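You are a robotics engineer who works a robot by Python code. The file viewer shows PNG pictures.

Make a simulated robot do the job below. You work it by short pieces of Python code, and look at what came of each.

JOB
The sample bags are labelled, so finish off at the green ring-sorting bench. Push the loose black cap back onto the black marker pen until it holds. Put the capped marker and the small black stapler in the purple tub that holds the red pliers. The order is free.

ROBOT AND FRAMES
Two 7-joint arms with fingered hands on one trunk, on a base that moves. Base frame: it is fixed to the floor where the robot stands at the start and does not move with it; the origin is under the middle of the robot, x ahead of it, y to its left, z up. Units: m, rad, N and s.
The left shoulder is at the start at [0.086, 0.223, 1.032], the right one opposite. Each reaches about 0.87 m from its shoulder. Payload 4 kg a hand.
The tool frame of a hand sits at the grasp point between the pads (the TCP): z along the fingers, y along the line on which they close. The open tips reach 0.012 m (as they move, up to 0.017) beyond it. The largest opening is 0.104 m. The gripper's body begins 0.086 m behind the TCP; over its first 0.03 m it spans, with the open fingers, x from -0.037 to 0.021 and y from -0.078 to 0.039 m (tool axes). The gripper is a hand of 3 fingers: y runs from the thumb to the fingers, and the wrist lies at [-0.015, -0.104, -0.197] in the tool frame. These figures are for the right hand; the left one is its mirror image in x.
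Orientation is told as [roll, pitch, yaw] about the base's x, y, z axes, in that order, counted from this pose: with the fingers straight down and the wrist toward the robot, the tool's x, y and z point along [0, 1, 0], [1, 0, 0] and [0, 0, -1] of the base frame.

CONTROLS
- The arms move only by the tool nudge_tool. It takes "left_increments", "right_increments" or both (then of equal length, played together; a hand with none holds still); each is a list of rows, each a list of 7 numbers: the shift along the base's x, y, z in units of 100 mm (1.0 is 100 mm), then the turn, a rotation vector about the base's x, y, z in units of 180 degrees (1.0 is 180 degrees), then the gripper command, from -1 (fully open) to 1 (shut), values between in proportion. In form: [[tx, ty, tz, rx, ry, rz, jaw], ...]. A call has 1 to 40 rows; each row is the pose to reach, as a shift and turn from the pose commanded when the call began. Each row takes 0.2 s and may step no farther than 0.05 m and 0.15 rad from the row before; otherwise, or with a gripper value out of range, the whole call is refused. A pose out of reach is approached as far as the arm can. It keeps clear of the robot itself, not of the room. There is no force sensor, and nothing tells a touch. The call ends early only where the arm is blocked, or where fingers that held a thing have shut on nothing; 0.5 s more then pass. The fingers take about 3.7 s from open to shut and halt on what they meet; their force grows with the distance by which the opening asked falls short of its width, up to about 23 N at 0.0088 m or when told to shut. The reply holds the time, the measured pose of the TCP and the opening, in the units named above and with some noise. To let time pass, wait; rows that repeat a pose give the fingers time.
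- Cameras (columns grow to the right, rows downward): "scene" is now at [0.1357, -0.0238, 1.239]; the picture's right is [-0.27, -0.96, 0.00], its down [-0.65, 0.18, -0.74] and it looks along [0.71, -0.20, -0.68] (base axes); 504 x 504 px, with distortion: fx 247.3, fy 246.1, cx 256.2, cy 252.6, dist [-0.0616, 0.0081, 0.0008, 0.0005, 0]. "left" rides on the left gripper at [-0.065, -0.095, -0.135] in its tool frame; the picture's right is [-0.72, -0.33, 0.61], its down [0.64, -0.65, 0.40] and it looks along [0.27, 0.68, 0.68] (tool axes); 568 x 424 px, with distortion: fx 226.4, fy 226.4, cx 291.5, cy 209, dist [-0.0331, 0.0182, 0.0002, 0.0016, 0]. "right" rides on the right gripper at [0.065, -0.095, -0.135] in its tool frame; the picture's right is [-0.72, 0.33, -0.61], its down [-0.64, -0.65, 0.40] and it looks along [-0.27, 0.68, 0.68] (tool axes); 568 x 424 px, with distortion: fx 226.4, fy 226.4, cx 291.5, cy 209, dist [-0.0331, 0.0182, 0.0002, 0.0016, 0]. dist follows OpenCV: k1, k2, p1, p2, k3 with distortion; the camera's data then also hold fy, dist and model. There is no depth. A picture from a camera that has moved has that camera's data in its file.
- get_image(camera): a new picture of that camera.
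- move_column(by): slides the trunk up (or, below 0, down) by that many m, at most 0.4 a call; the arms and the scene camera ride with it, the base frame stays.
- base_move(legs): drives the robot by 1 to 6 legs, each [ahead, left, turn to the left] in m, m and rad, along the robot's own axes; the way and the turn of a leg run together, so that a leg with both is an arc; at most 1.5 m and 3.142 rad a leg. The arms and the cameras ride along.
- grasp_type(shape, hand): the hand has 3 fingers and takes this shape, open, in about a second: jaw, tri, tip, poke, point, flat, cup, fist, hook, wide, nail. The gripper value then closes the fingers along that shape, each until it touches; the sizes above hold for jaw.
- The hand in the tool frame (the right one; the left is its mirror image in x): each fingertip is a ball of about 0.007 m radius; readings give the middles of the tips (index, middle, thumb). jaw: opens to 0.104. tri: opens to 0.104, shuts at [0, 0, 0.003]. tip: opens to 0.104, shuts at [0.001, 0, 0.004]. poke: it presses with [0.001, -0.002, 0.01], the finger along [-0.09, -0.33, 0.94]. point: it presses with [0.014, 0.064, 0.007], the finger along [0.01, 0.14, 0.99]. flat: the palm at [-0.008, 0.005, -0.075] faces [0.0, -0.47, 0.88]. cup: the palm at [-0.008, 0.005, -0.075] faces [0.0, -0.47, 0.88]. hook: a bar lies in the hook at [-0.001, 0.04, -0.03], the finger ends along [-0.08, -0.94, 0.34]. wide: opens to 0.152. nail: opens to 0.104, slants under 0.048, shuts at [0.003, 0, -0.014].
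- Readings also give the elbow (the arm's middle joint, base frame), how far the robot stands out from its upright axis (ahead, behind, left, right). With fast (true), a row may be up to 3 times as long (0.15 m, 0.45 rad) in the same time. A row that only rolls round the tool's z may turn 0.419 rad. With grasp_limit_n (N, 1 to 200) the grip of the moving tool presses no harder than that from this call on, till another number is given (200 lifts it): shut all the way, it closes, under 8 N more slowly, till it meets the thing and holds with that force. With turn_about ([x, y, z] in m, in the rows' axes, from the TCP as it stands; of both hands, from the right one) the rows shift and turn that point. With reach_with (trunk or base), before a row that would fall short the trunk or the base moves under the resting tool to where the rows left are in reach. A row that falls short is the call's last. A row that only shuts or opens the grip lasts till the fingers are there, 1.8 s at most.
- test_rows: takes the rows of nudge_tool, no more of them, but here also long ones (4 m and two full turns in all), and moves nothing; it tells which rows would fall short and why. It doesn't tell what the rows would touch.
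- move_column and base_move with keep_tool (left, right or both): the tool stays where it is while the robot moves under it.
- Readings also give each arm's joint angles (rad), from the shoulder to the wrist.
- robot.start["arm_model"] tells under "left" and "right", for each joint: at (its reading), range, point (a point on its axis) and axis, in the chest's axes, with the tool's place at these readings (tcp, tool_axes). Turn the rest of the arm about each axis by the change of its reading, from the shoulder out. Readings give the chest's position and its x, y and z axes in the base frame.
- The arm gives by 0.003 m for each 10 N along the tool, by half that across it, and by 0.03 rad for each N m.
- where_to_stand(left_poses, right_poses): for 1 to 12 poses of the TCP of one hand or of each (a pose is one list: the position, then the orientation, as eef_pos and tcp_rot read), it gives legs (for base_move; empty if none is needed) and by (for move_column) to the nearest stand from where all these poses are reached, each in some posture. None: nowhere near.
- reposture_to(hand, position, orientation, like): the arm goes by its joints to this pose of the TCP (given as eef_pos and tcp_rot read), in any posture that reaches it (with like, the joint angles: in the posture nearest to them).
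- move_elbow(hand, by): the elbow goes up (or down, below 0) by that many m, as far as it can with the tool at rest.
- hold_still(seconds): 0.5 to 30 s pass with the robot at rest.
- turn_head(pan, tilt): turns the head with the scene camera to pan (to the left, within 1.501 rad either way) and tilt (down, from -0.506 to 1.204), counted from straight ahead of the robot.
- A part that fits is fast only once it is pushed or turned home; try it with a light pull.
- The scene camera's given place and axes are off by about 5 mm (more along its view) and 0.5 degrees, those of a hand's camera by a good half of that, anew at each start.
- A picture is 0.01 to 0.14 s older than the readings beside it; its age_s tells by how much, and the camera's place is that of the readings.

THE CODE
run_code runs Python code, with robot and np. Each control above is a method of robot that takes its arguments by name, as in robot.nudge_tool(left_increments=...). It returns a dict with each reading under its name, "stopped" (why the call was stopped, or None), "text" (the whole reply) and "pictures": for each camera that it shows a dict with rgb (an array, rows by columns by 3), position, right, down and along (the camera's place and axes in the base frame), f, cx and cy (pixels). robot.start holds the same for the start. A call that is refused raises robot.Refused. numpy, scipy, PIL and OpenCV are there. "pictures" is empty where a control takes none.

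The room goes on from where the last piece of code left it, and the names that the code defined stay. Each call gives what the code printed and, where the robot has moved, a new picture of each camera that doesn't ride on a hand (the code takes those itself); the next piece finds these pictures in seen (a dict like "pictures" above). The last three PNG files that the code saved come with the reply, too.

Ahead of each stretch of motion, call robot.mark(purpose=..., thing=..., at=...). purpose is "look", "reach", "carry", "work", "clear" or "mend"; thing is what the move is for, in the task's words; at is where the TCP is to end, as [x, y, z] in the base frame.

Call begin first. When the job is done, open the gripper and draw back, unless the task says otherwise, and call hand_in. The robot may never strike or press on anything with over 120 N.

Request:
begin()

```text
The code runs in /workdir/runs/start0.
time: 0.0
left_eef_pos: [0.5335, 0.1877, 0.9556]
left_tcp_rot: [0.001, 0.001, 0.0]
left_gripper_width: 0.1041
left_shape: jaw
left_fingertips: [[-0.0059, 0.0586, 0.003], [0.0101, 0.0591, 0.0042], [0.0008, -0.0584, 0.002]]
left_joint angles: [0.899, 0.805, -0.243, 2.133, 0.881, -2.012, 0.84]
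left_elbow: [0.327, 0.4104, 0.9305]
right_eef_pos: [0.4529, -0.235, 1.0086]
right_tcp_rot: [0.0, 0.003, -0.001]
right_gripper_width: 0.1037
right_shape: jaw
right_fingertips: [[0.0067, 0.0586, 0.0026], [-0.0106, 0.0596, 0.0044], [-0.0002, -0.0587, 0.002]]
right_joint angles: [0.902, 1.159, -0.099, 2.307, 1.314, -1.979, 1.002]
right_elbow: [0.2722, -0.4866, 1.0003]
trunk travel left (down, up): [-0.44, 0.5]
robot x, y, heading: [-0.0012, 0.0008, 0.002]
stands out: [0.609, 0.346, 0.487, 0.563]
chest position: [0.0023, 0.0002, 1.025]
chest axes: [[1.0, 0.0, -0.0024], [0.0, 1.0, 0.0003], [0.0024, -0.0003, 1.0]]
head pan, tilt: [-0.274, 0.74]
at 0 s; pictures: scene
```

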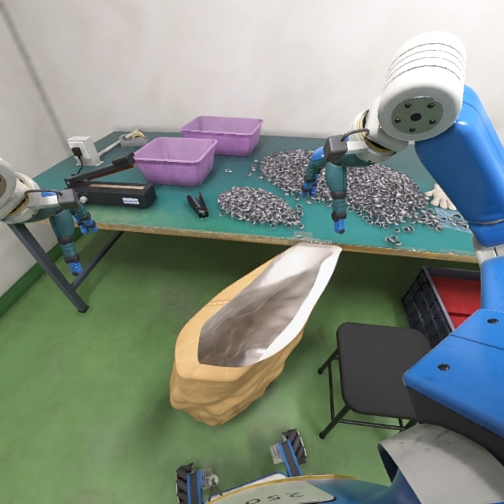

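```python
from PIL import Image
import cv2, json
print(robot.start.keys())
def show(p,name,crop=None,s=2):
    im=Image.fromarray(p['rgb'])
    if crop: im=im.crop(crop)
    im=im.resize((int(im.width*s),int(im.height*s)),Image.BICUBIC)
    im.save(name)
P={}
for c in ['scene','left','right']:
    r=robot.get_image(camera=c)
    p=r['pictures'][c]; P[c+'0']=p
    print(c,{k:v for k,v in p.items() if k!='rgb'})
    show(p,c+'.png',s=2)
print(robot.start['arm_model'])
print(r['text'])
```

```text
dict_keys(['stopped', 'text', 'time', 'left_eef_pos', 'left_tcp_rot', 'left_gripper_width', 'left_shape', 'left_fingertips', 'left_joint angles', 'left_elbow', 'right_eef_pos', 'right_tcp_rot', 'right_gripper_width', 'right_shape', 'right_fingertips', 'right_joint angles', 'right_elbow', 'trunk travel left (down, up)', 'robot x, y, heading', 'stands out', 'chest position', 'chest axes', 'head pan, tilt', 'pictures', 'arm_model'])
scene {'position': array([ 0.1357, -0.0238,  1.239 ]), 'right': array([-2.713e-01, -9.625e-01,  3.000e-04]), 'down': array([-0.6514,  0.1834, -0.7362]), 'along': array([ 0.7086, -0.2   , -0.6767]), 'f': 247.3, 'cx': 256.2, 'cy': 252.6, 'fy': 246.1, 'dist': array([-0.0616,  0.0081,  0.0008,  0.0005,  0.    ]), 'model': 'radial', 'age_s': 0.04}
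left {'position': array([0.4382, 0.1246, 1.0907]), 'right': array([-0.3271, -0.7186, -0.6137]), 'down': array([-0.6543,  0.6407, -0.4015]), 'along': array([ 0.6818,  0.2702, -0.6798]), 'f': 226.4, 'cx': 291.5, 'cy': 209.0, 'fy': 226.4, 'dist': array([-0.0331,  0.0182,  0.0002,  0.0016,  0.    ]), 'model': 'radial', 'age_s': 0.025}
right {'position': array([ 0.3564, -0.1707,  1.1427]), 'right': array([ 0.3281, -0.7195,  0.6121]), 'down': array([-0.6532, -0.6409, -0.4032]), 'along': array([ 0.6824, -0.2675, -0.6803]), 'f': 226.4, 'cx': 291.5, 'cy': 209.0, 'fy': 226.4, 'dist': array([-0.0331,  0.0182,  0.0002,  0.0016,  0.    ]), 'model': 'radial', 'age_s': 0.021}
{'left': {'at': [0.89832, 0.80442, -0.2426, 2.13244, 0.88069, -2.01202, 0.8402], 'range': [[-1.15192, 2.96706], [-0.40143, 2.56563], [-2.56563, 2.56563], [0.03491, 2.51327], [-2.86234, 2.86234], [-2.00713, 2.00713], [-3.00197, 3.00197]], 'point': [[0.0675, 0.1553, 0.001], [0.0837, 0.223, 0.0084], [0.1495, 0.2828, -0.0277], [0.3239, 0.4102, -0.0942], [0.3752, 0.3506, -0.0221], [0.4235, 0.2041, 0.1314], [0.4568, 0.2041, 0.0876]], 'axis': [[0.0007, -0.9554, -0.2952], [0.6211, -0.2309, 0.7489], [-0.6858, -0.6227, 0.3767], [0.2191, -0.6703, -0.709], [-0.2222, 0.6733, -0.7052], [-0.5932, -0.6674, -0.4503], [-0.6048, 0.0002, 0.7964]], 'slides': [False, False, False, False, False, False, False], 'tcp': [0.5287, 0.1889, -0.0655], 'tool_axes': [[0.0, 1.0, -0.0003], [1.0, 0.0, 0.0038], [0.0038, -0.0003, -1.0]]}, 'right': {'at': [0.90216, 1.1596, -0.09913, 2.30802, 1.31458, -1.97851, 1.0013], 'range': [[-1.15192, 2.96706], [-0.40143, 2.56563], [-2.56563, 2.56563], [0.03491, 2.51327], [-2.86234, 2.86234], [-2.00713, 2.00713], [-3.00197, 3.00197]], 'point': [[0.0675, -0.1547, 0.0011], [0.0837, -0.2223, 0.0087], [0.1329, -0.3033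, -0.0068], [0.268, -0.4838, -0.0224], [0.3088, -0.4177, 0.0508], [0.3424, -0.2494, 0.1846], [0.3756, -0.2495, 0.1408]], 'axis': [[-0.0007, -0.9552, 0.2958], [-0.618, -0.2322, -0.7511], [0.5126, -0.8434, -0.1611], [-0.5319, -0.4593, 0.7114], [0.1544, 0.7735, 0.6148], [0.6706, -0.539, 0.5097], [0.6049, -0.0005, -0.7963]], 'slides': [False, False, False, False, False, False, False], 'tcp': [0.4476, -0.2344, -0.0123], 'tool_axes': [[0.0001, 1.0, -0.0005], [1.0, -0.0001, 0.0039], [0.0039, -0.0005, -1.0]]}}
taken
at 0 s; pictures: scene.png, left.png, right.png
```

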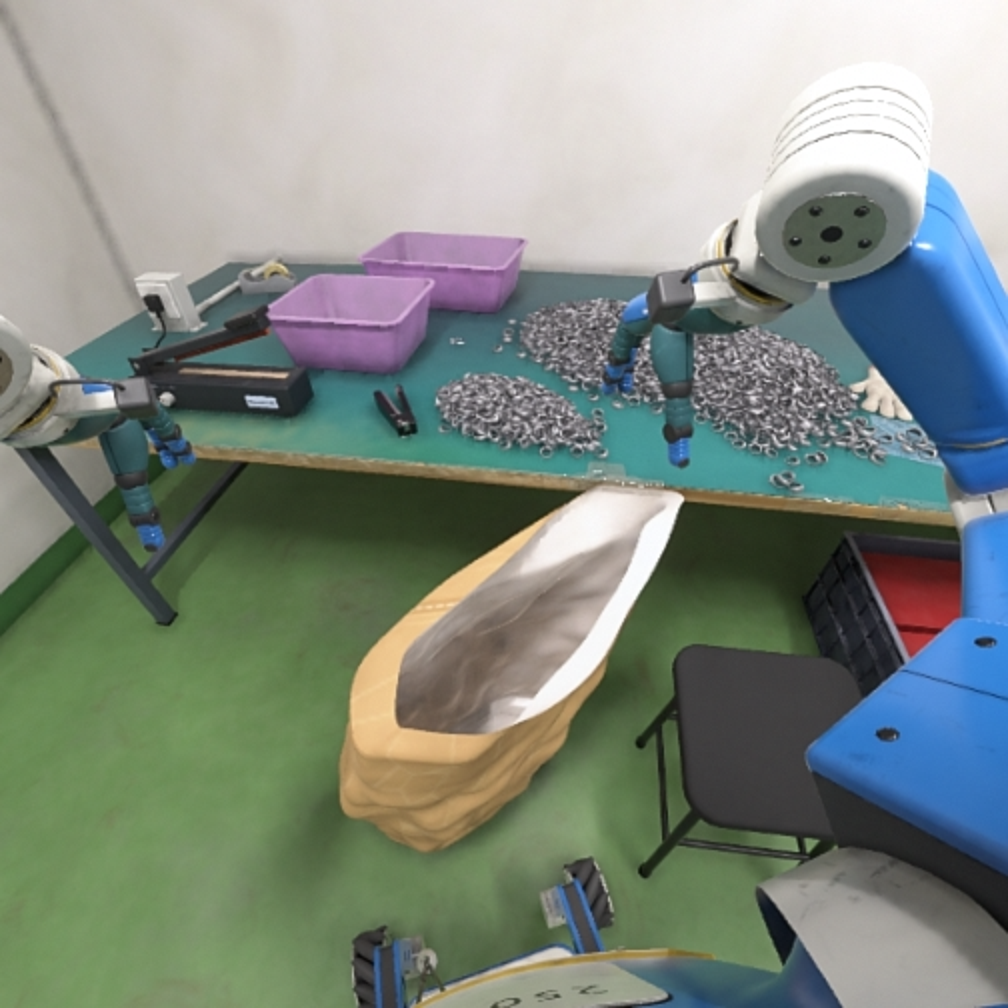

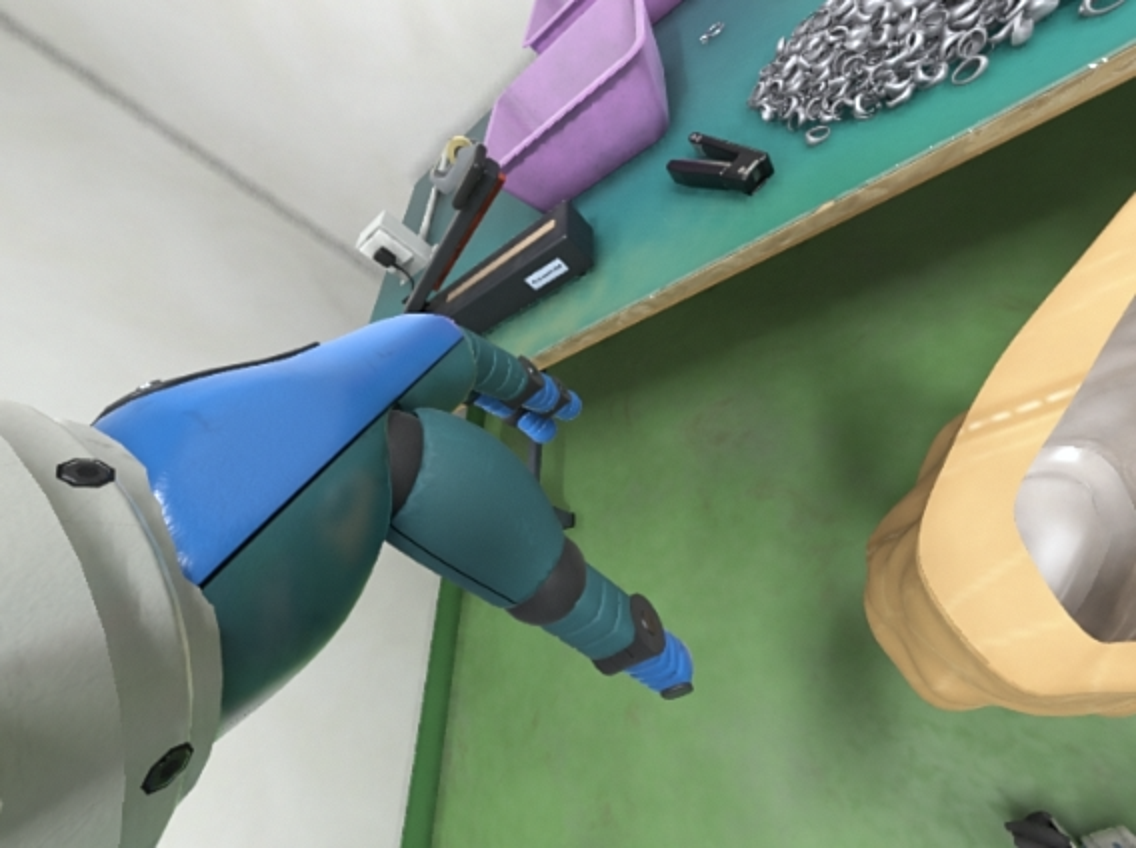

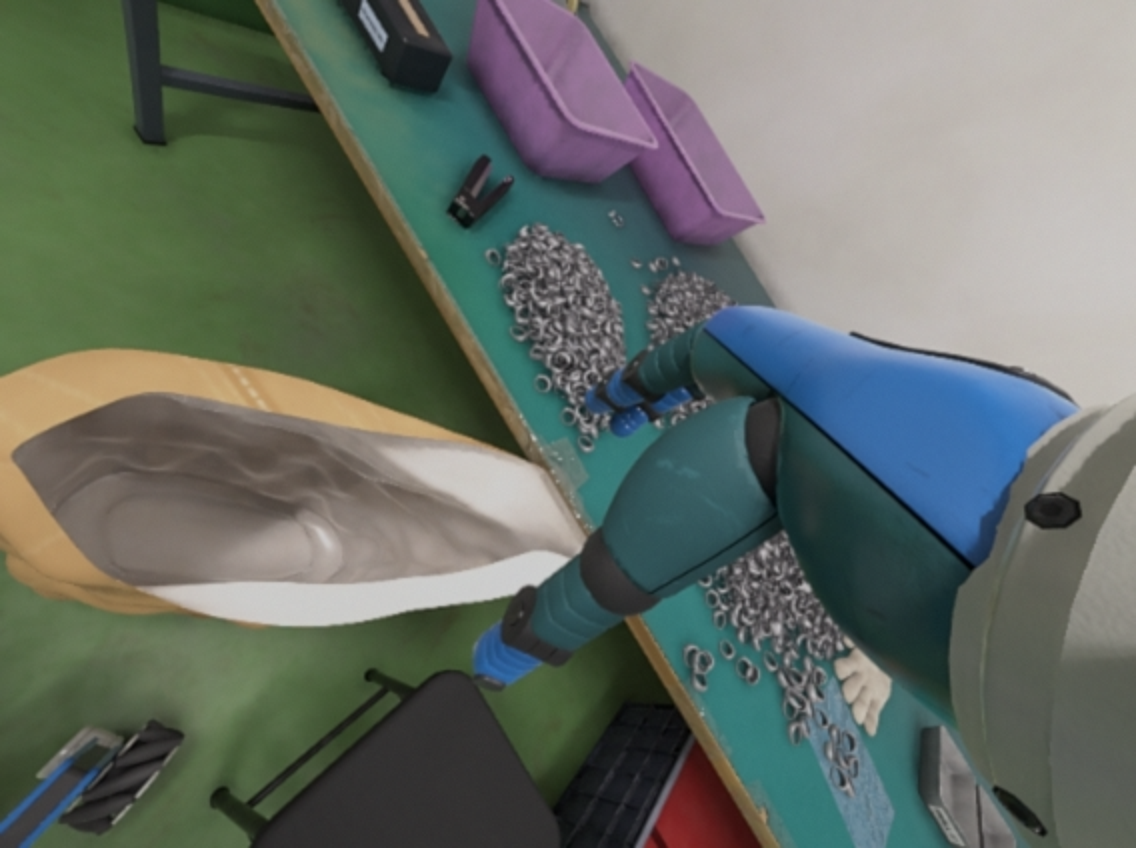

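```python
from scipy.spatial.transform import Rotation as Rot
np.set_printoptions(precision=4,suppress=True,linewidth=150)
def K(p): return np.array([[p['f'],0,p['cx']],[0,p['fy'],p['cy']],[0,0,1.]])
def Rc(p): return np.array([p['right'],p['down'],p['along']]).T
def ray(p,u,v):
    x=cv2.undistortPointsIter(np.array([[[u,v]]],float),K(p),np.array(p['dist'],float),None,None,(3,100,1e-9))[0,0]
    d=Rc(p)@np.array([x[0],x[1],1]); return np.array(p['position']),d/np.linalg.norm(d)
def onz(p,u,v,z):
    o,d=ray(p,u,v); return o+d*(z-o[2])/d[2]
def proj(p,X):
    X=np.atleast_2d(np.array(X,float)); c=(X-p['position'])@Rc(p)
    return cv2.projectPoints(c,np.zeros(3),np.zeros(3),K(p),np.array(p['dist'],float))[0][:,0]
def tri(*obs):
    A=np.zeros((3,3));b=np.zeros(3)
    for p,u,v in obs:
        o,d=ray(p,u,v);M=np.eye(3)-np.outer(d,d);A+=M;b+=M@o
    X=np.linalg.solve(A,b)
    return X,[np.round(proj(p,X)[0]-[u,v],1) for p,u,v in obs]
from PIL import ImageDraw
def zoom(p,name,box,s=6,grid=10,gamma=1.0,pts=None):
    a=p['rgb']
    if gamma!=1: a=(255*(a/255.)**gamma).astype(np.uint8)
    im=Image.fromarray(a).crop(box); im=im.resize((im.width*s,im.height*s),Image.BICUBIC)
    d=ImageDraw.Draw(im)
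    for u in range((box[0]//grid+1)*grid,box[2],grid):
        x=(u-box[0]+.5)*s; d.line([x,0,x,8],fill='yellow'); d.text((x+2,8),str(u),fill='yellow')
    for v in range((box[1]//grid+1)*grid,box[3],grid):
        y=(v-box[1]+.5)*s; d.line([0,y,8,y],fill='yellow'); d.text((10,y-5),str(v),fill='yellow')
    if pts is not None:
        for u,v in pts:
            x=(u-box[0]+.5)*s;y=(v-box[1]+.5)*s; d.ellipse([x-2,y-2,x+2,y+2],fill='red')
    im.save(name)
zoom(P['scene0'],'a.png',(160,170,240,240),s=12,gamma=.7)
zoom(P['left0'],'b.png',(320,40,420,120),s=10,gamma=.7)
zoom(P['right0'],'c.png',(200,60,280,140),s=12,gamma=.7)
print(tri((P['scene0'],228.5,170.5),(P['left0'],356,16),(P['right0'],308,109)))
print(tri((P['left0'],408.5,67),(P['right0'],246,128)))
```

```text
(array([ 1.2009, -0.1979,  0.7574]), [array([1. , 0.9]), array([-1. , -0.5]), array([-0.2, -0.8])])
(array([ 0.8568, -0.1067,  0.7546]), [array([-0.1, -0.2]), array([-0.1,  0.1])])
at 0 s; pictures: a.png, b.png, c.png
```

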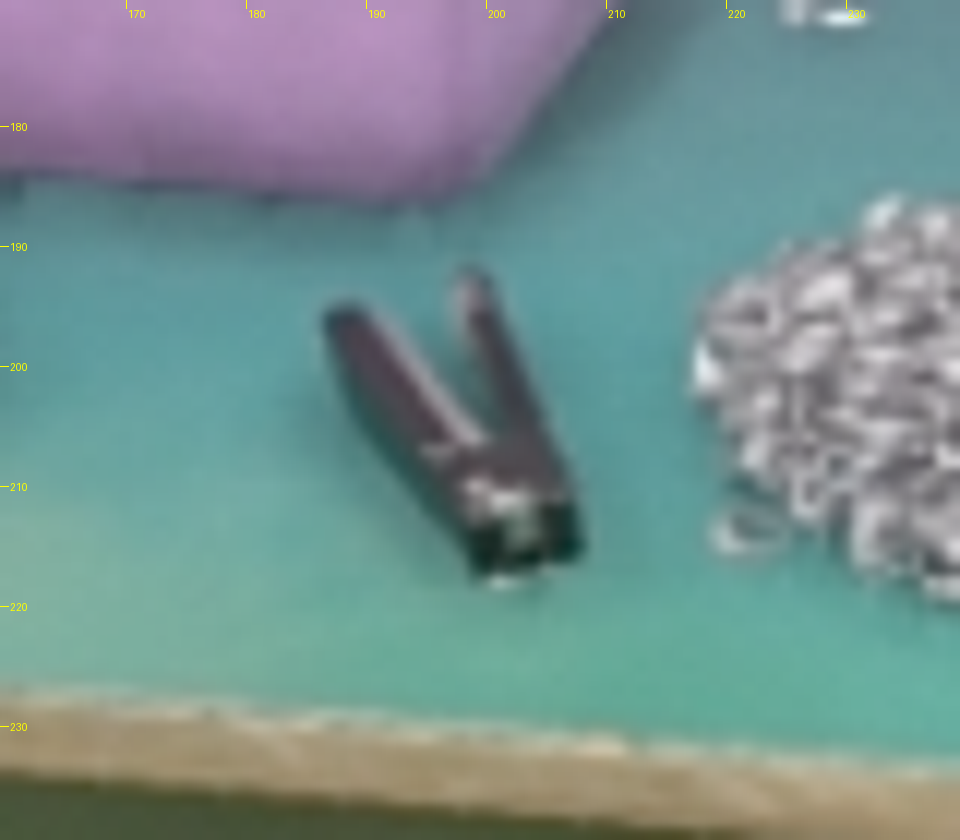

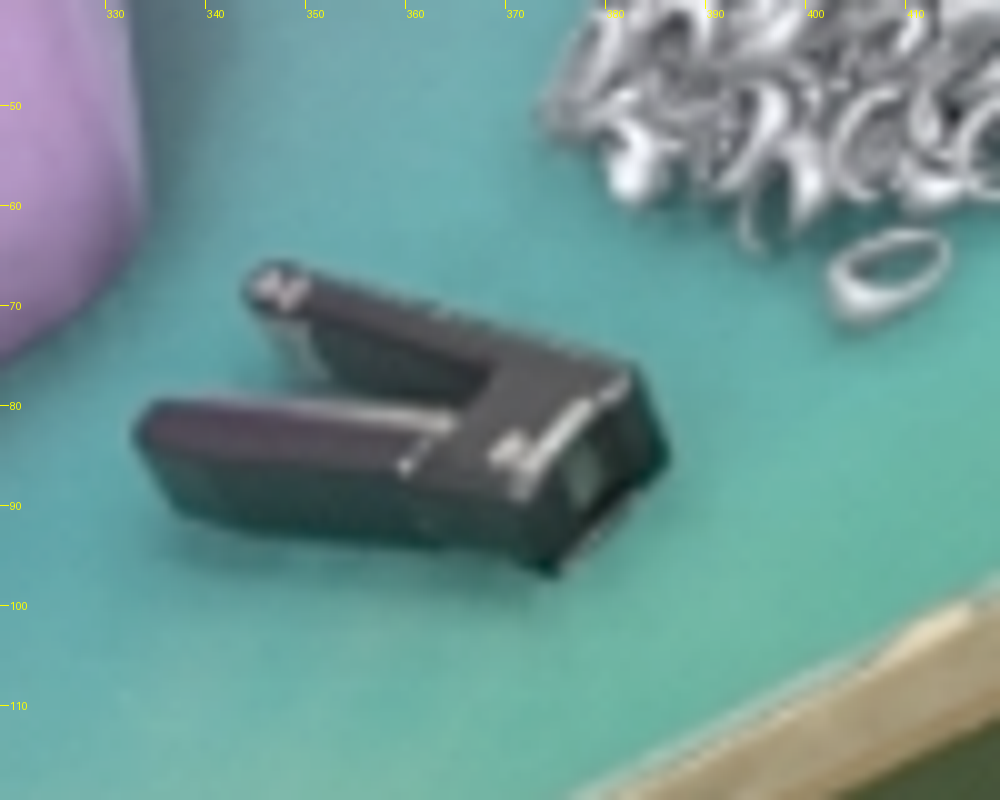

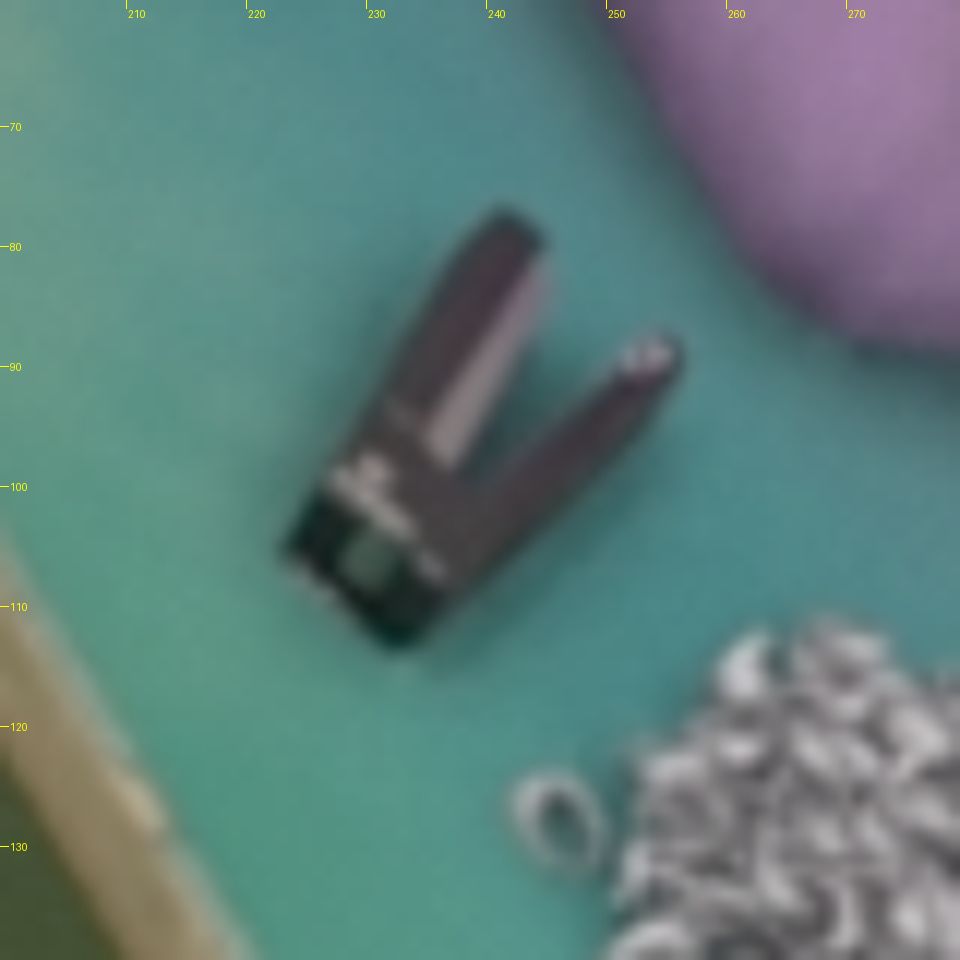

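```python
def ortho(p,name,xr,yr,z,res=0.002,step=0.1,gamma=1.0,pts=None):
    xs=np.arange(xr[1],xr[0],-res);ys=np.arange(yr[1],yr[0],-res)
    X,Y=np.meshgrid(xs,ys,indexing='ij');W=np.stack([X,Y,np.full_like(X,z)],-1).reshape(-1,3)
    c=(W-p['position'])@Rc(p); ok=c[:,2]>0.02
    x=c[:,0]/c[:,2];y=c[:,1]/c[:,2];r2=x*x+y*y;k1,k2,p1,p2,k3=p['dist'];f=1+k1*r2+k2*r2*r2
    u=p['f']*(x*f+2*p1*x*y+p2*(r2+2*x*x))+p['cx'];v=p['fy']*(y*f+p1*(r2+2*y*y)+2*p2*x*y)+p['cy']
    u[~ok]=-10
    a=p['rgb']
    if gamma!=1: a=(255*(a/255.)**gamma).astype(np.uint8)
    o=cv2.remap(a,u.reshape(X.shape).astype(np.float32),v.reshape(X.shape).astype(np.float32),cv2.INTER_CUBIC)
    im=Image.fromarray(o);d=ImageDraw.Draw(im)
    for x in np.arange(np.ceil(xr[0]/step)*step,xr[1],step):
        r=(xr[1]-x)/res;d.text((2,r-5),'%.3g'%x,fill='yellow')
        for y in np.arange(np.ceil(yr[0]/step)*step,yr[1],step):
            cc=(yr[1]-y)/res;d.line([cc-2,r,cc+2,r],fill='yellow');d.line([cc,r-2,cc,r+2],fill='yellow')
    for y in np.arange(np.ceil(yr[0]/step)*step,yr[1],step):
        d.text(((yr[1]-y)/res-10,2),'%.3g'%round(y,4),fill='yellow')
    if pts is not None:
        for q in pts:
            r=(xr[1]-q[0])/res;cc=(yr[1]-q[1])/res;d.ellipse([cc-3,r-3,cc+3,r+3],fill='red')
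    im.save(name)
ortho(P['scene0'],'a.png',(0.3,2.1),(-1.8,0.9),0.75,res=.0025)
ortho(P['right0'],'b.png',(0.1,2.1),(-2.0,0.9),0.75,res=.0025)
ortho(P['scene0'],'c.png',(-.3,2.1),(-1.8,1.2),0.0,res=.003)
```

```text
at 0 s; pictures: a.png, b.png, c.png
```

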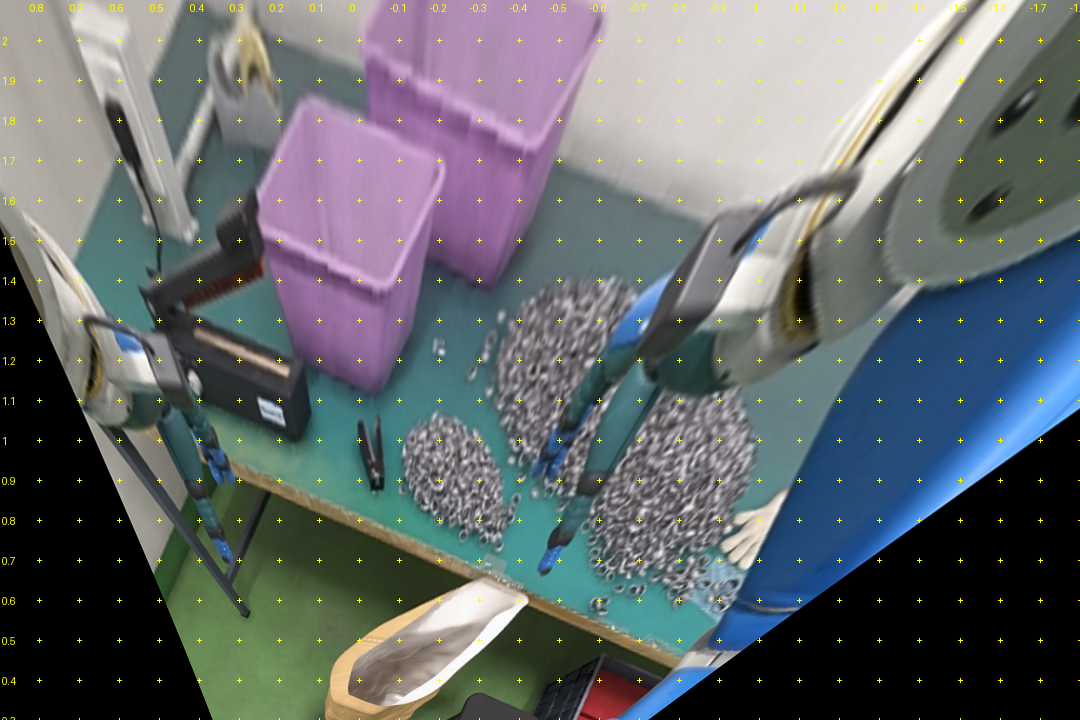

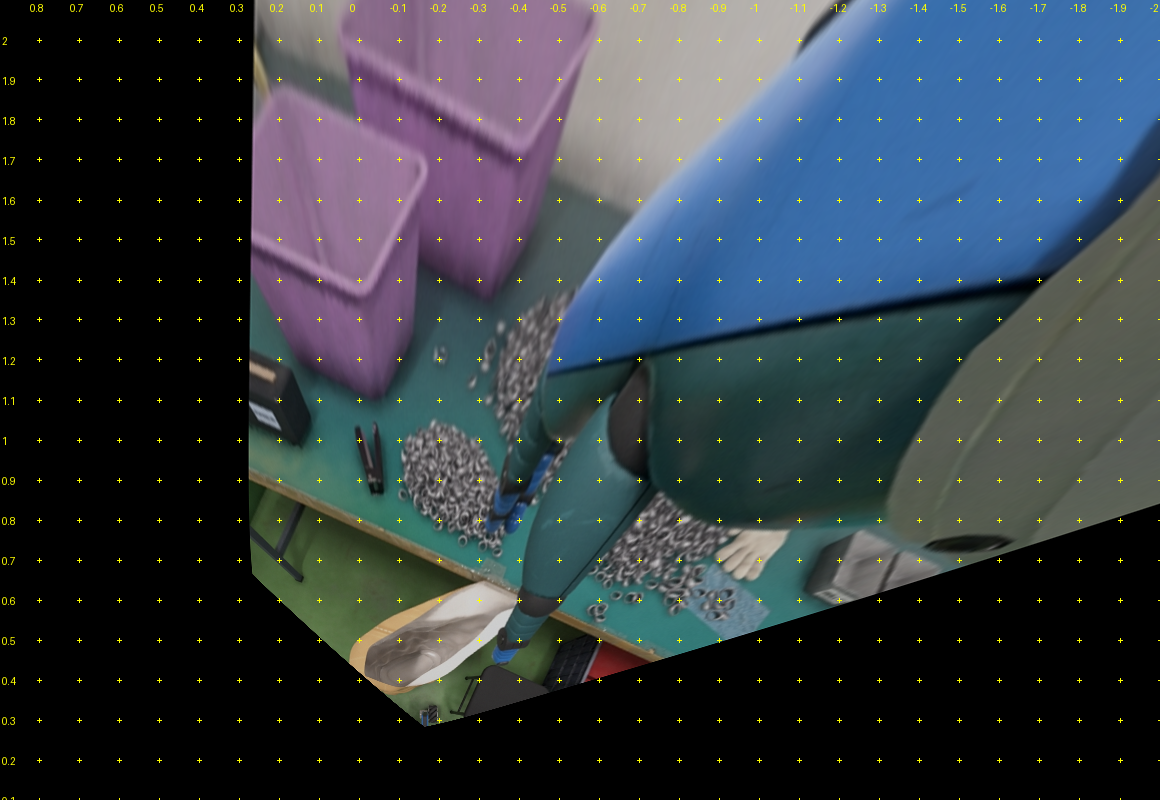

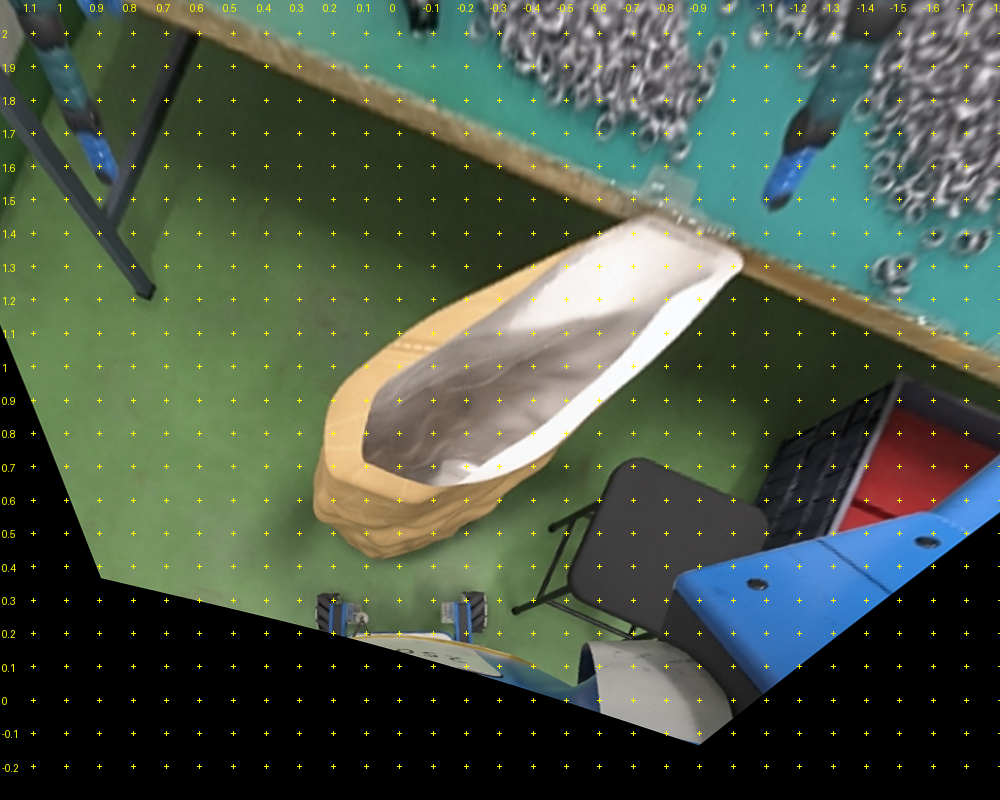

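```python
robot.mark(purpose='look',thing='black marker pen and cap',at=[0.453,-0.235,1.009])
r=robot.turn_head(pan=-1.05,tilt=0.55)
print(r['text'])
p=robot.get_image(camera='scene')['pictures']['scene'];P['scene1']=p
show(p,'a.png')
```

```text
time: 1.5
left_eef_pos: [0.5335, 0.1876, 0.9553]
left_tcp_rot: [0.001, 0.001, 0.0]
left_gripper_width: 0.1041
left_shape: jaw
left_fingertips: [[-0.0059, 0.0586, 0.003], [0.0101, 0.0591, 0.0042], [0.0008, -0.0584, 0.002]]
left_joint angles: [0.899, 0.805, -0.243, 2.131, 0.88, -2.012, 0.84]
left_elbow: [0.327, 0.4104, 0.9305]
right_eef_pos: [0.453, -0.2351, 1.0082]
right_tcp_rot: [0.0, 0.003, -0.001]
right_gripper_width: 0.1037
right_shape: jaw
right_fingertips: [[0.0067, 0.0586, 0.0026], [-0.0106, 0.0596, 0.0044], [-0.0002, -0.0587, 0.002]]
right_joint angles: [0.901, 1.159, -0.099, 2.307, 1.314, -1.977, 1.0]
right_elbow: [0.2722, -0.4866, 1.0003]
trunk travel left (down, up): [-0.44, 0.5]
robot x, y, heading: [-0.0012, 0.0008, 0.002]
stands out: [0.61, 0.346, 0.487, 0.563]
chest position: [0.0023, 0.0001, 1.025]
chest axes: [[1.0, 0.0, -0.0024], [0.0, 1.0, 0.0004], [0.0024, -0.0004, 1.0]]
head pan, tilt: [-1.051, 0.55]
at 2 s; pictures: scene, a.png
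```

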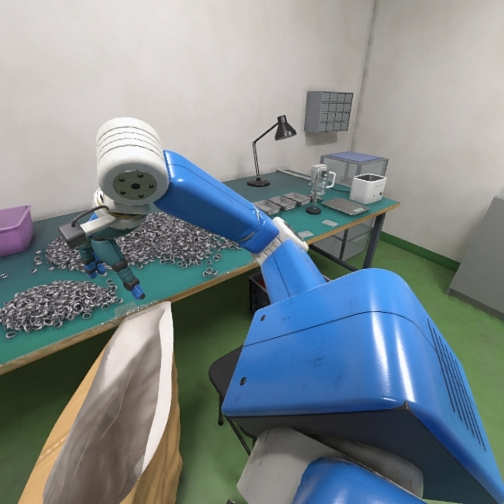

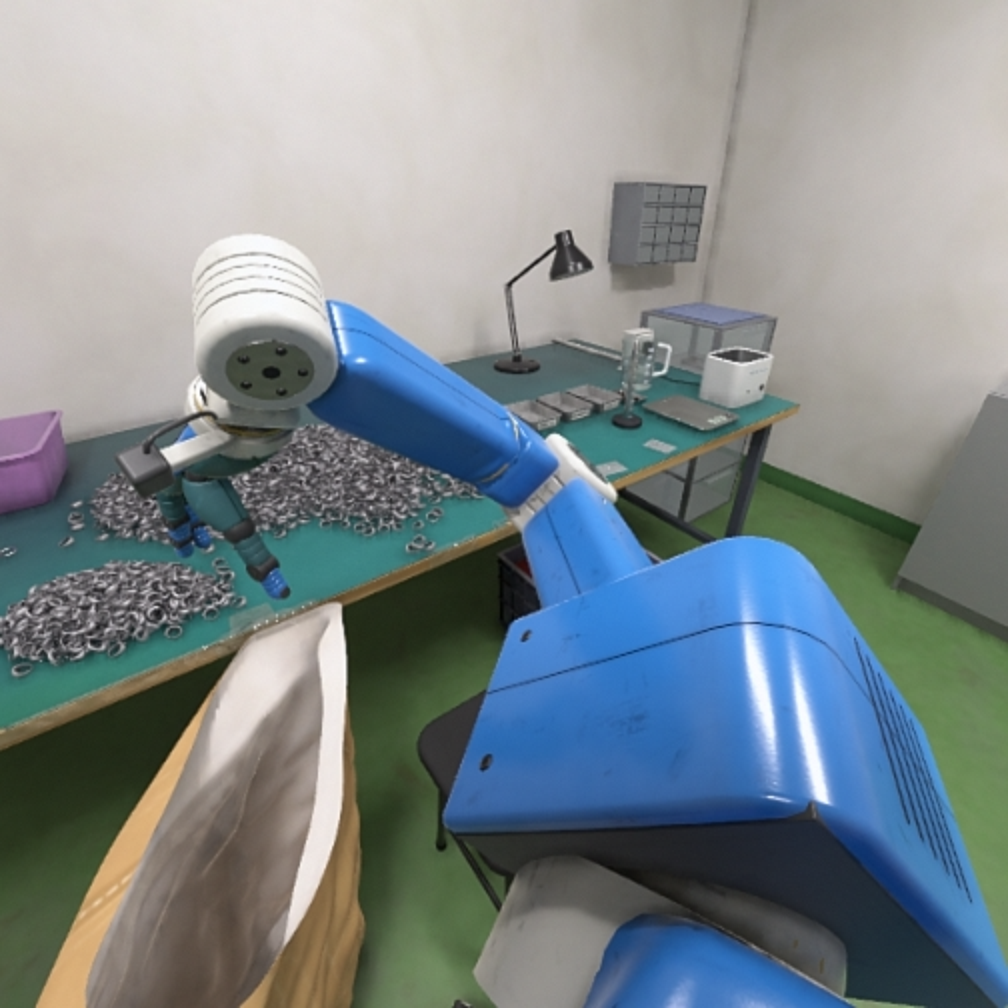

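```python
zoom(P['scene1'],'b.png',(230,150,410,260),s=6,grid=20)
robot.mark(purpose='look',thing='black marker pen and cap',at=[0.533,0.188,0.955])
r=robot.turn_head(pan=0.6,tilt=0.65)
p=robot.get_image(camera='scene')['pictures']['scene'];P['scene2']=p
show(p,'a.png')
```

```text
at 4 s; pictures: scene, b.png, a.png
```

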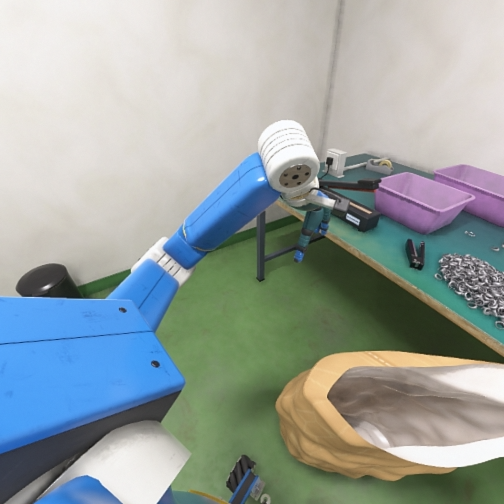

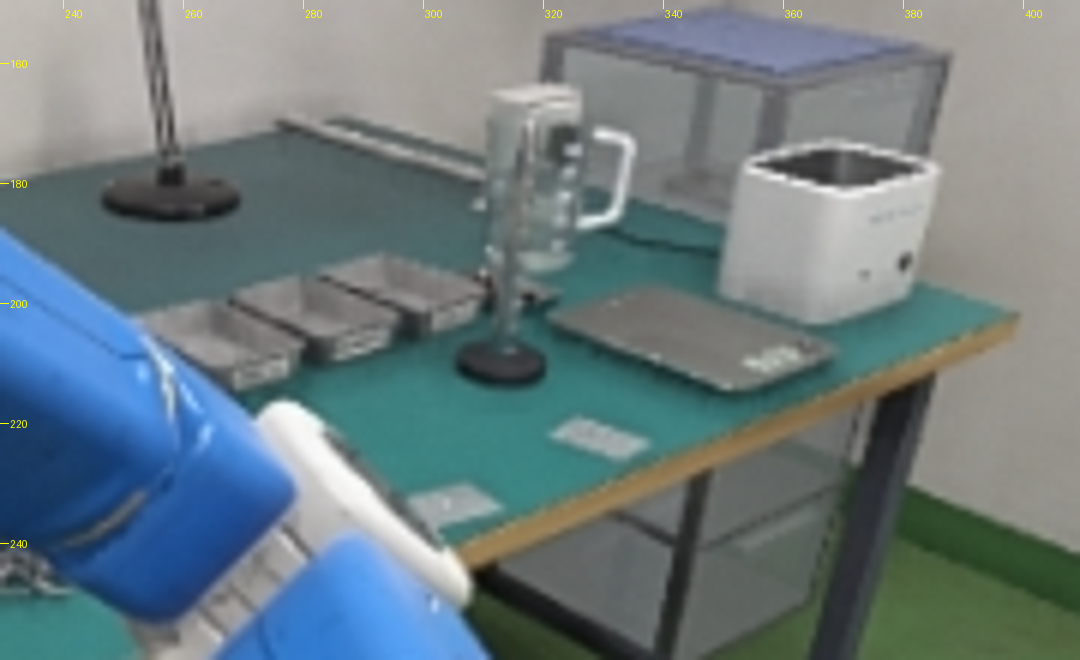

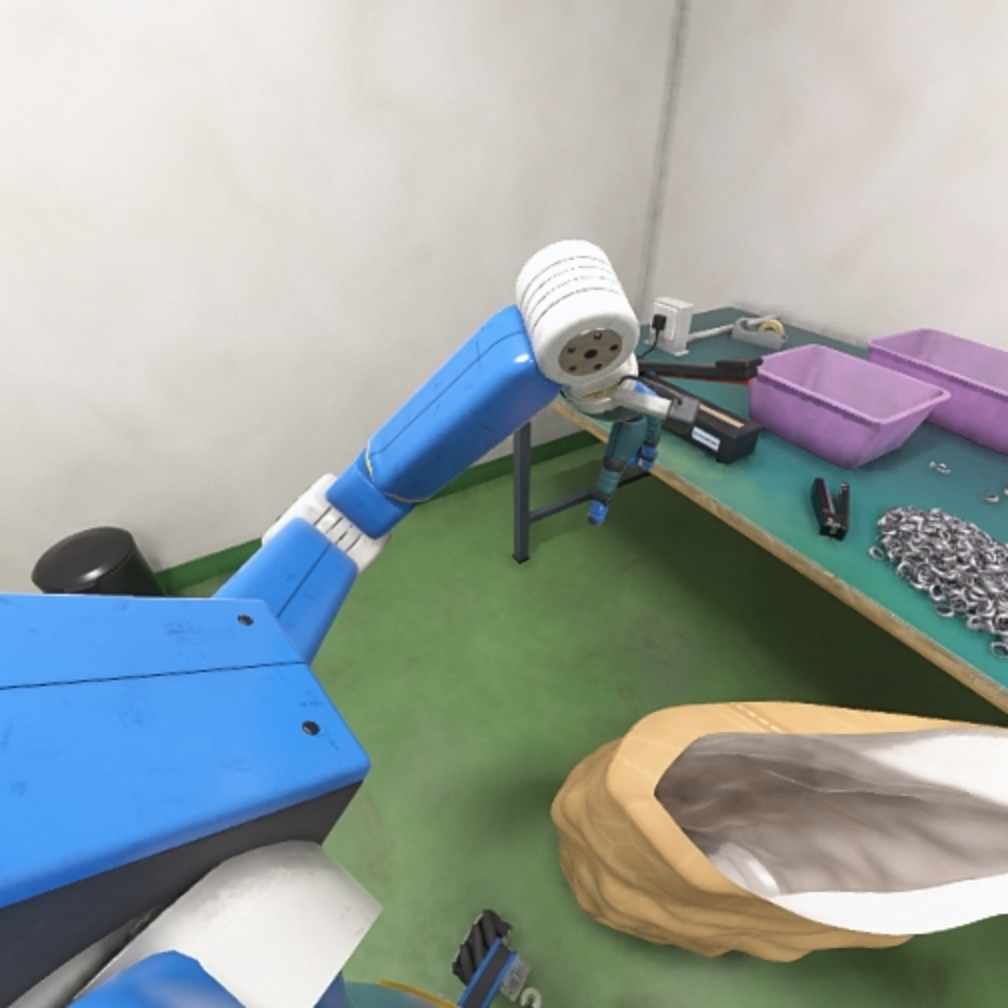

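```python
robot.mark(purpose='look',thing='marker pen, cap and the purple tub with the red pliers',at=[0.533,0.188,1.255])
r=robot.move_column(by=0.3)
print(r['text'])
def snap(tag,cams=('scene','left','right'),s=2):
    for c in cams:
        p=robot.get_image(camera=c)['pictures'][c];P[c+str(tag)]=p;show(p,c+'.png',s=s)
snap(3)
```

```text
time: 8.0
left_eef_pos: [0.5339, 0.1883, 1.2536]
left_tcp_rot: [0.001, 0.001, 0.0]
left_gripper_width: 0.1041
left_shape: jaw
left_fingertips: [[-0.0059, 0.0586, 0.003], [0.0101, 0.0591, 0.0042], [0.0008, -0.0584, 0.002]]
left_joint angles: [0.901, 0.806, -0.244, 2.131, 0.885, -2.012, 0.843]
left_elbow: [0.328, 0.4054, 1.2296]
right_eef_pos: [0.453, -0.2361, 1.3076]
right_tcp_rot: [0.0, 0.003, -0.001]
right_gripper_width: 0.1037
right_shape: jaw
right_fingertips: [[0.0067, 0.0586, 0.0026], [-0.0106, 0.0596, 0.0044], [-0.0002, -0.0587, 0.002]]
right_joint angles: [0.904, 1.162, -0.098, 2.307, 1.318, -1.979, 1.002]
right_elbow: [0.2713, -0.4858, 1.3016]
trunk travel left (down, up): [-0.74, 0.2]
robot x, y, heading: [-0.0012, 0.0008, 0.002]
stands out: [0.611, 0.346, 0.487, 0.564]
chest position: [0.0037, -0.0019, 1.323]
chest axes: [[1.0, 0.0, -0.0028], [0.0, 1.0, 0.0003], [0.0028, -0.0003, 1.0]]
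head pan, tilt: [0.6, 0.649]
at 8 s; pictures: scene, scene.png, left.png, right.png
```

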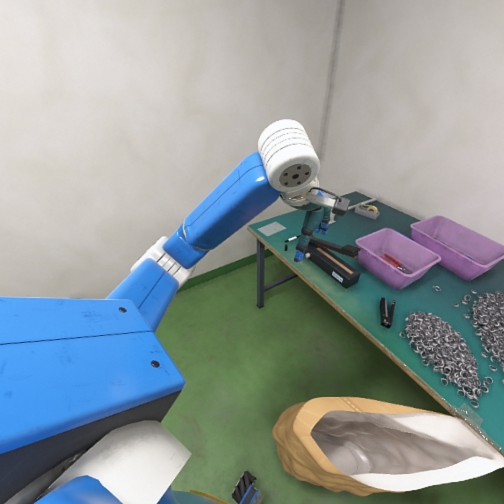

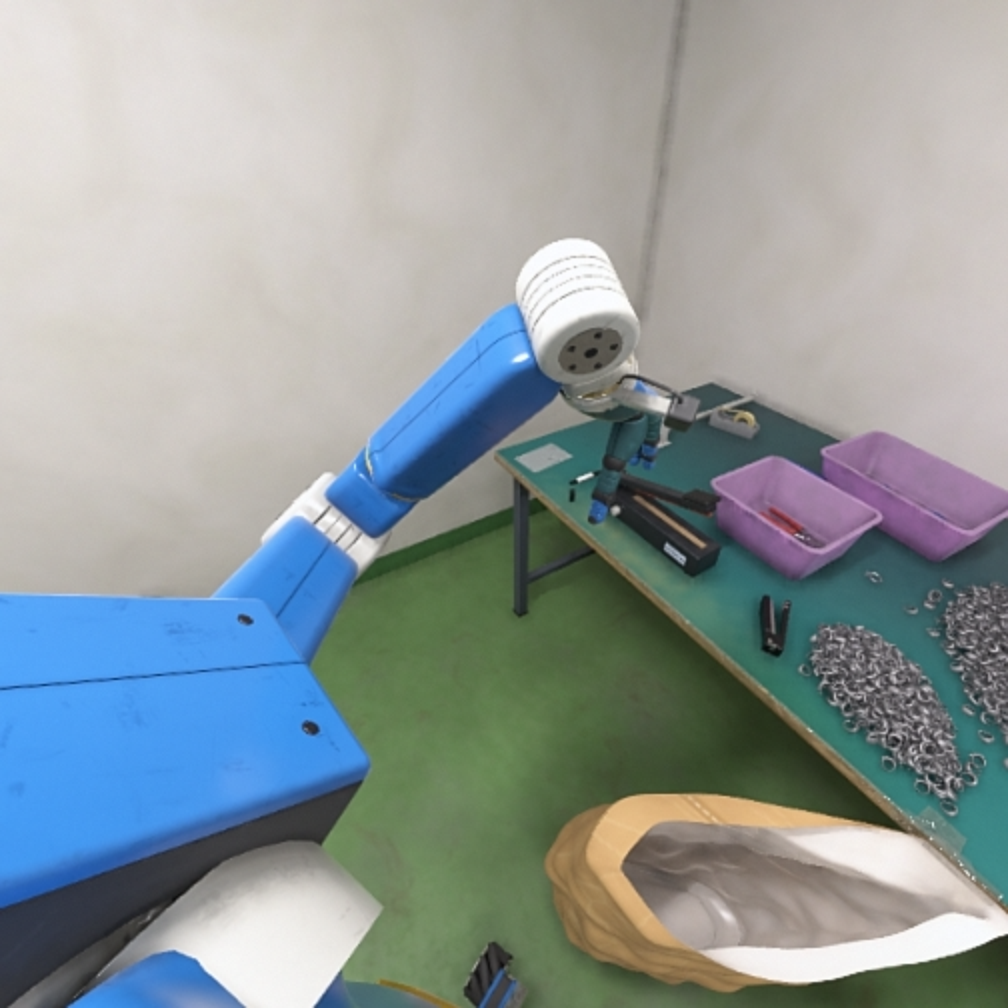

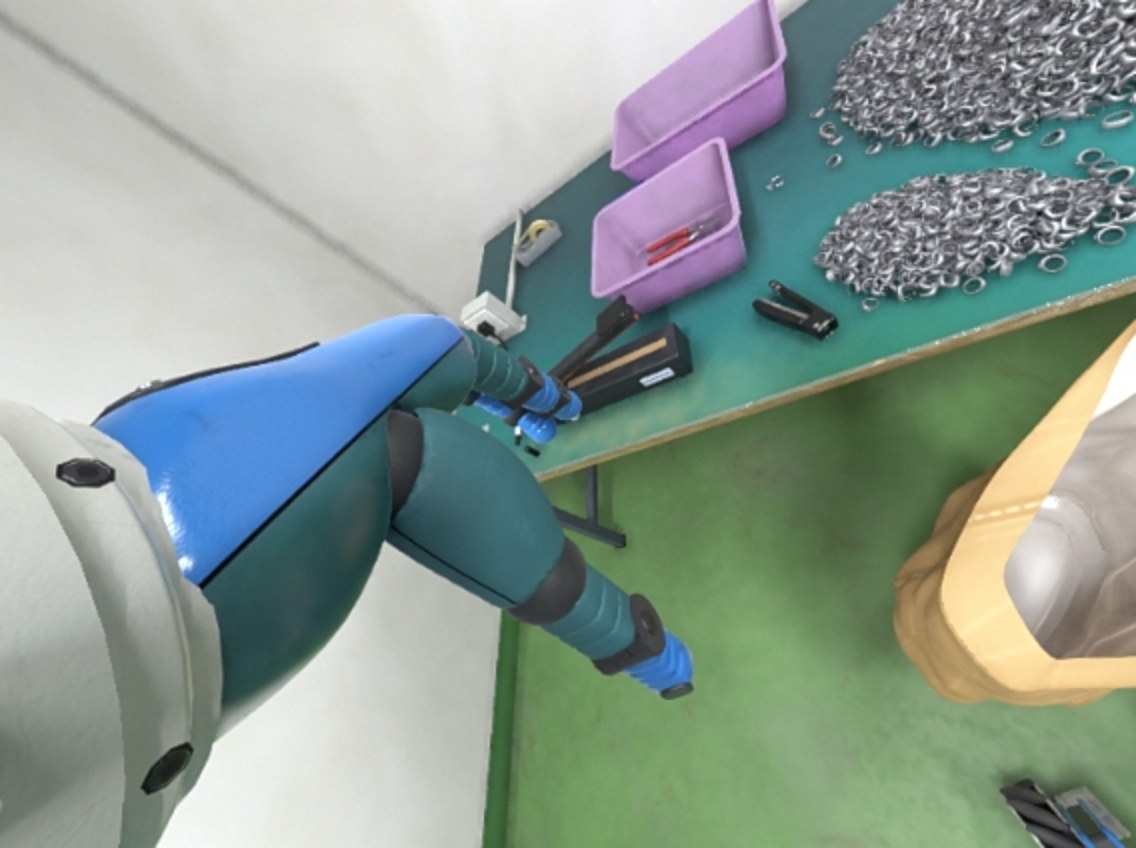

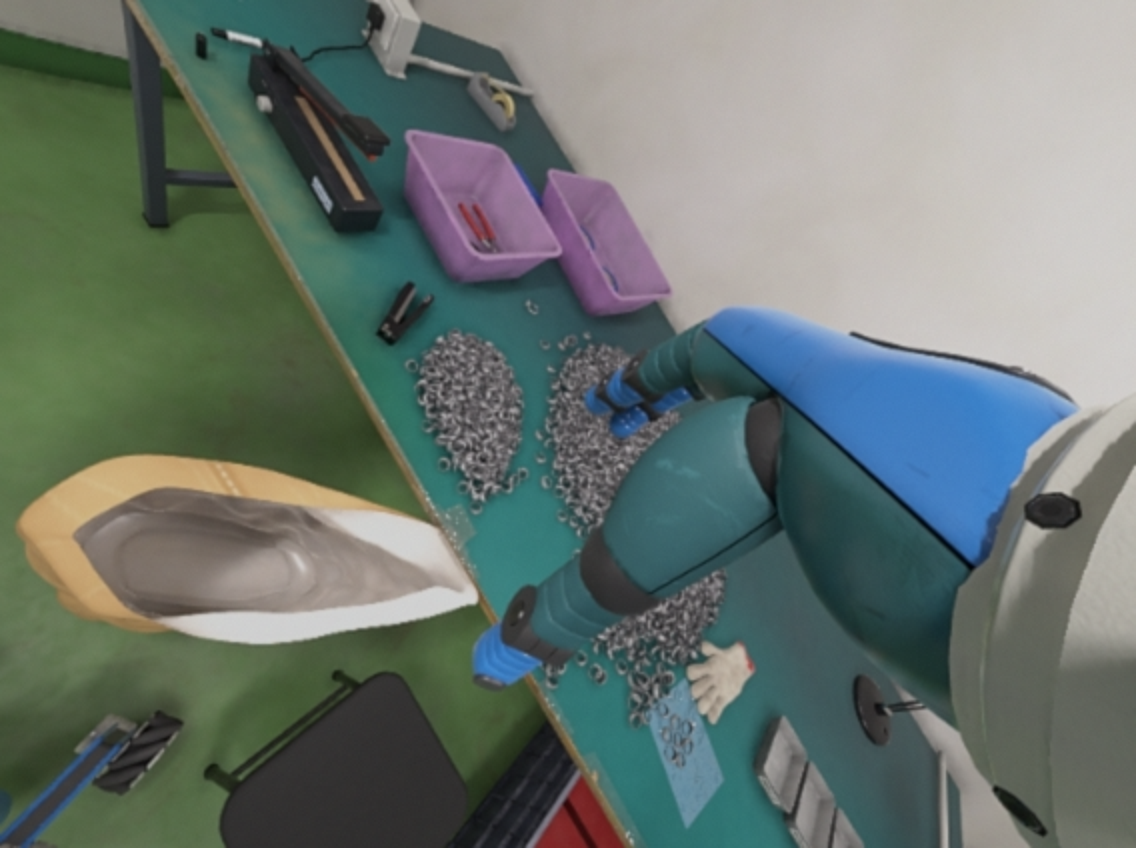

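```python
ortho(P['scene3'],'a.png',(0.5,2.0),(-.5,1.2),0.75,res=.0016)
zoom(P['right3'],'b.png',(80,0,180,70),s=10,gamma=.7)
ortho(P['scene3'],'c.png',(-.3,2.1),(-.8,2.2),0.0,res=.003)
print('cap',tri((P['scene3'],286,247.3),(P['left3'],266,225),(P['right3'],100.3,22.5)))
print('pen end',tri((P['scene3'],284.5,241),(P['left3'],258.5,222.3),(P['right3'],105.5,15)))
```

```text
cap (array([1.0978, 0.5173, 0.7655]), [array([0.7, 0.5]), array([-1.1,  0.5]), array([0.1, 0.3])])
pen end (array([1.168 , 0.564 , 0.7463]), [array([0.7, 0.8]), array([-1.3,  0.3]), array([-0. ,  0.2])])
at 8 s; pictures: a.png, b.png, c.png
```

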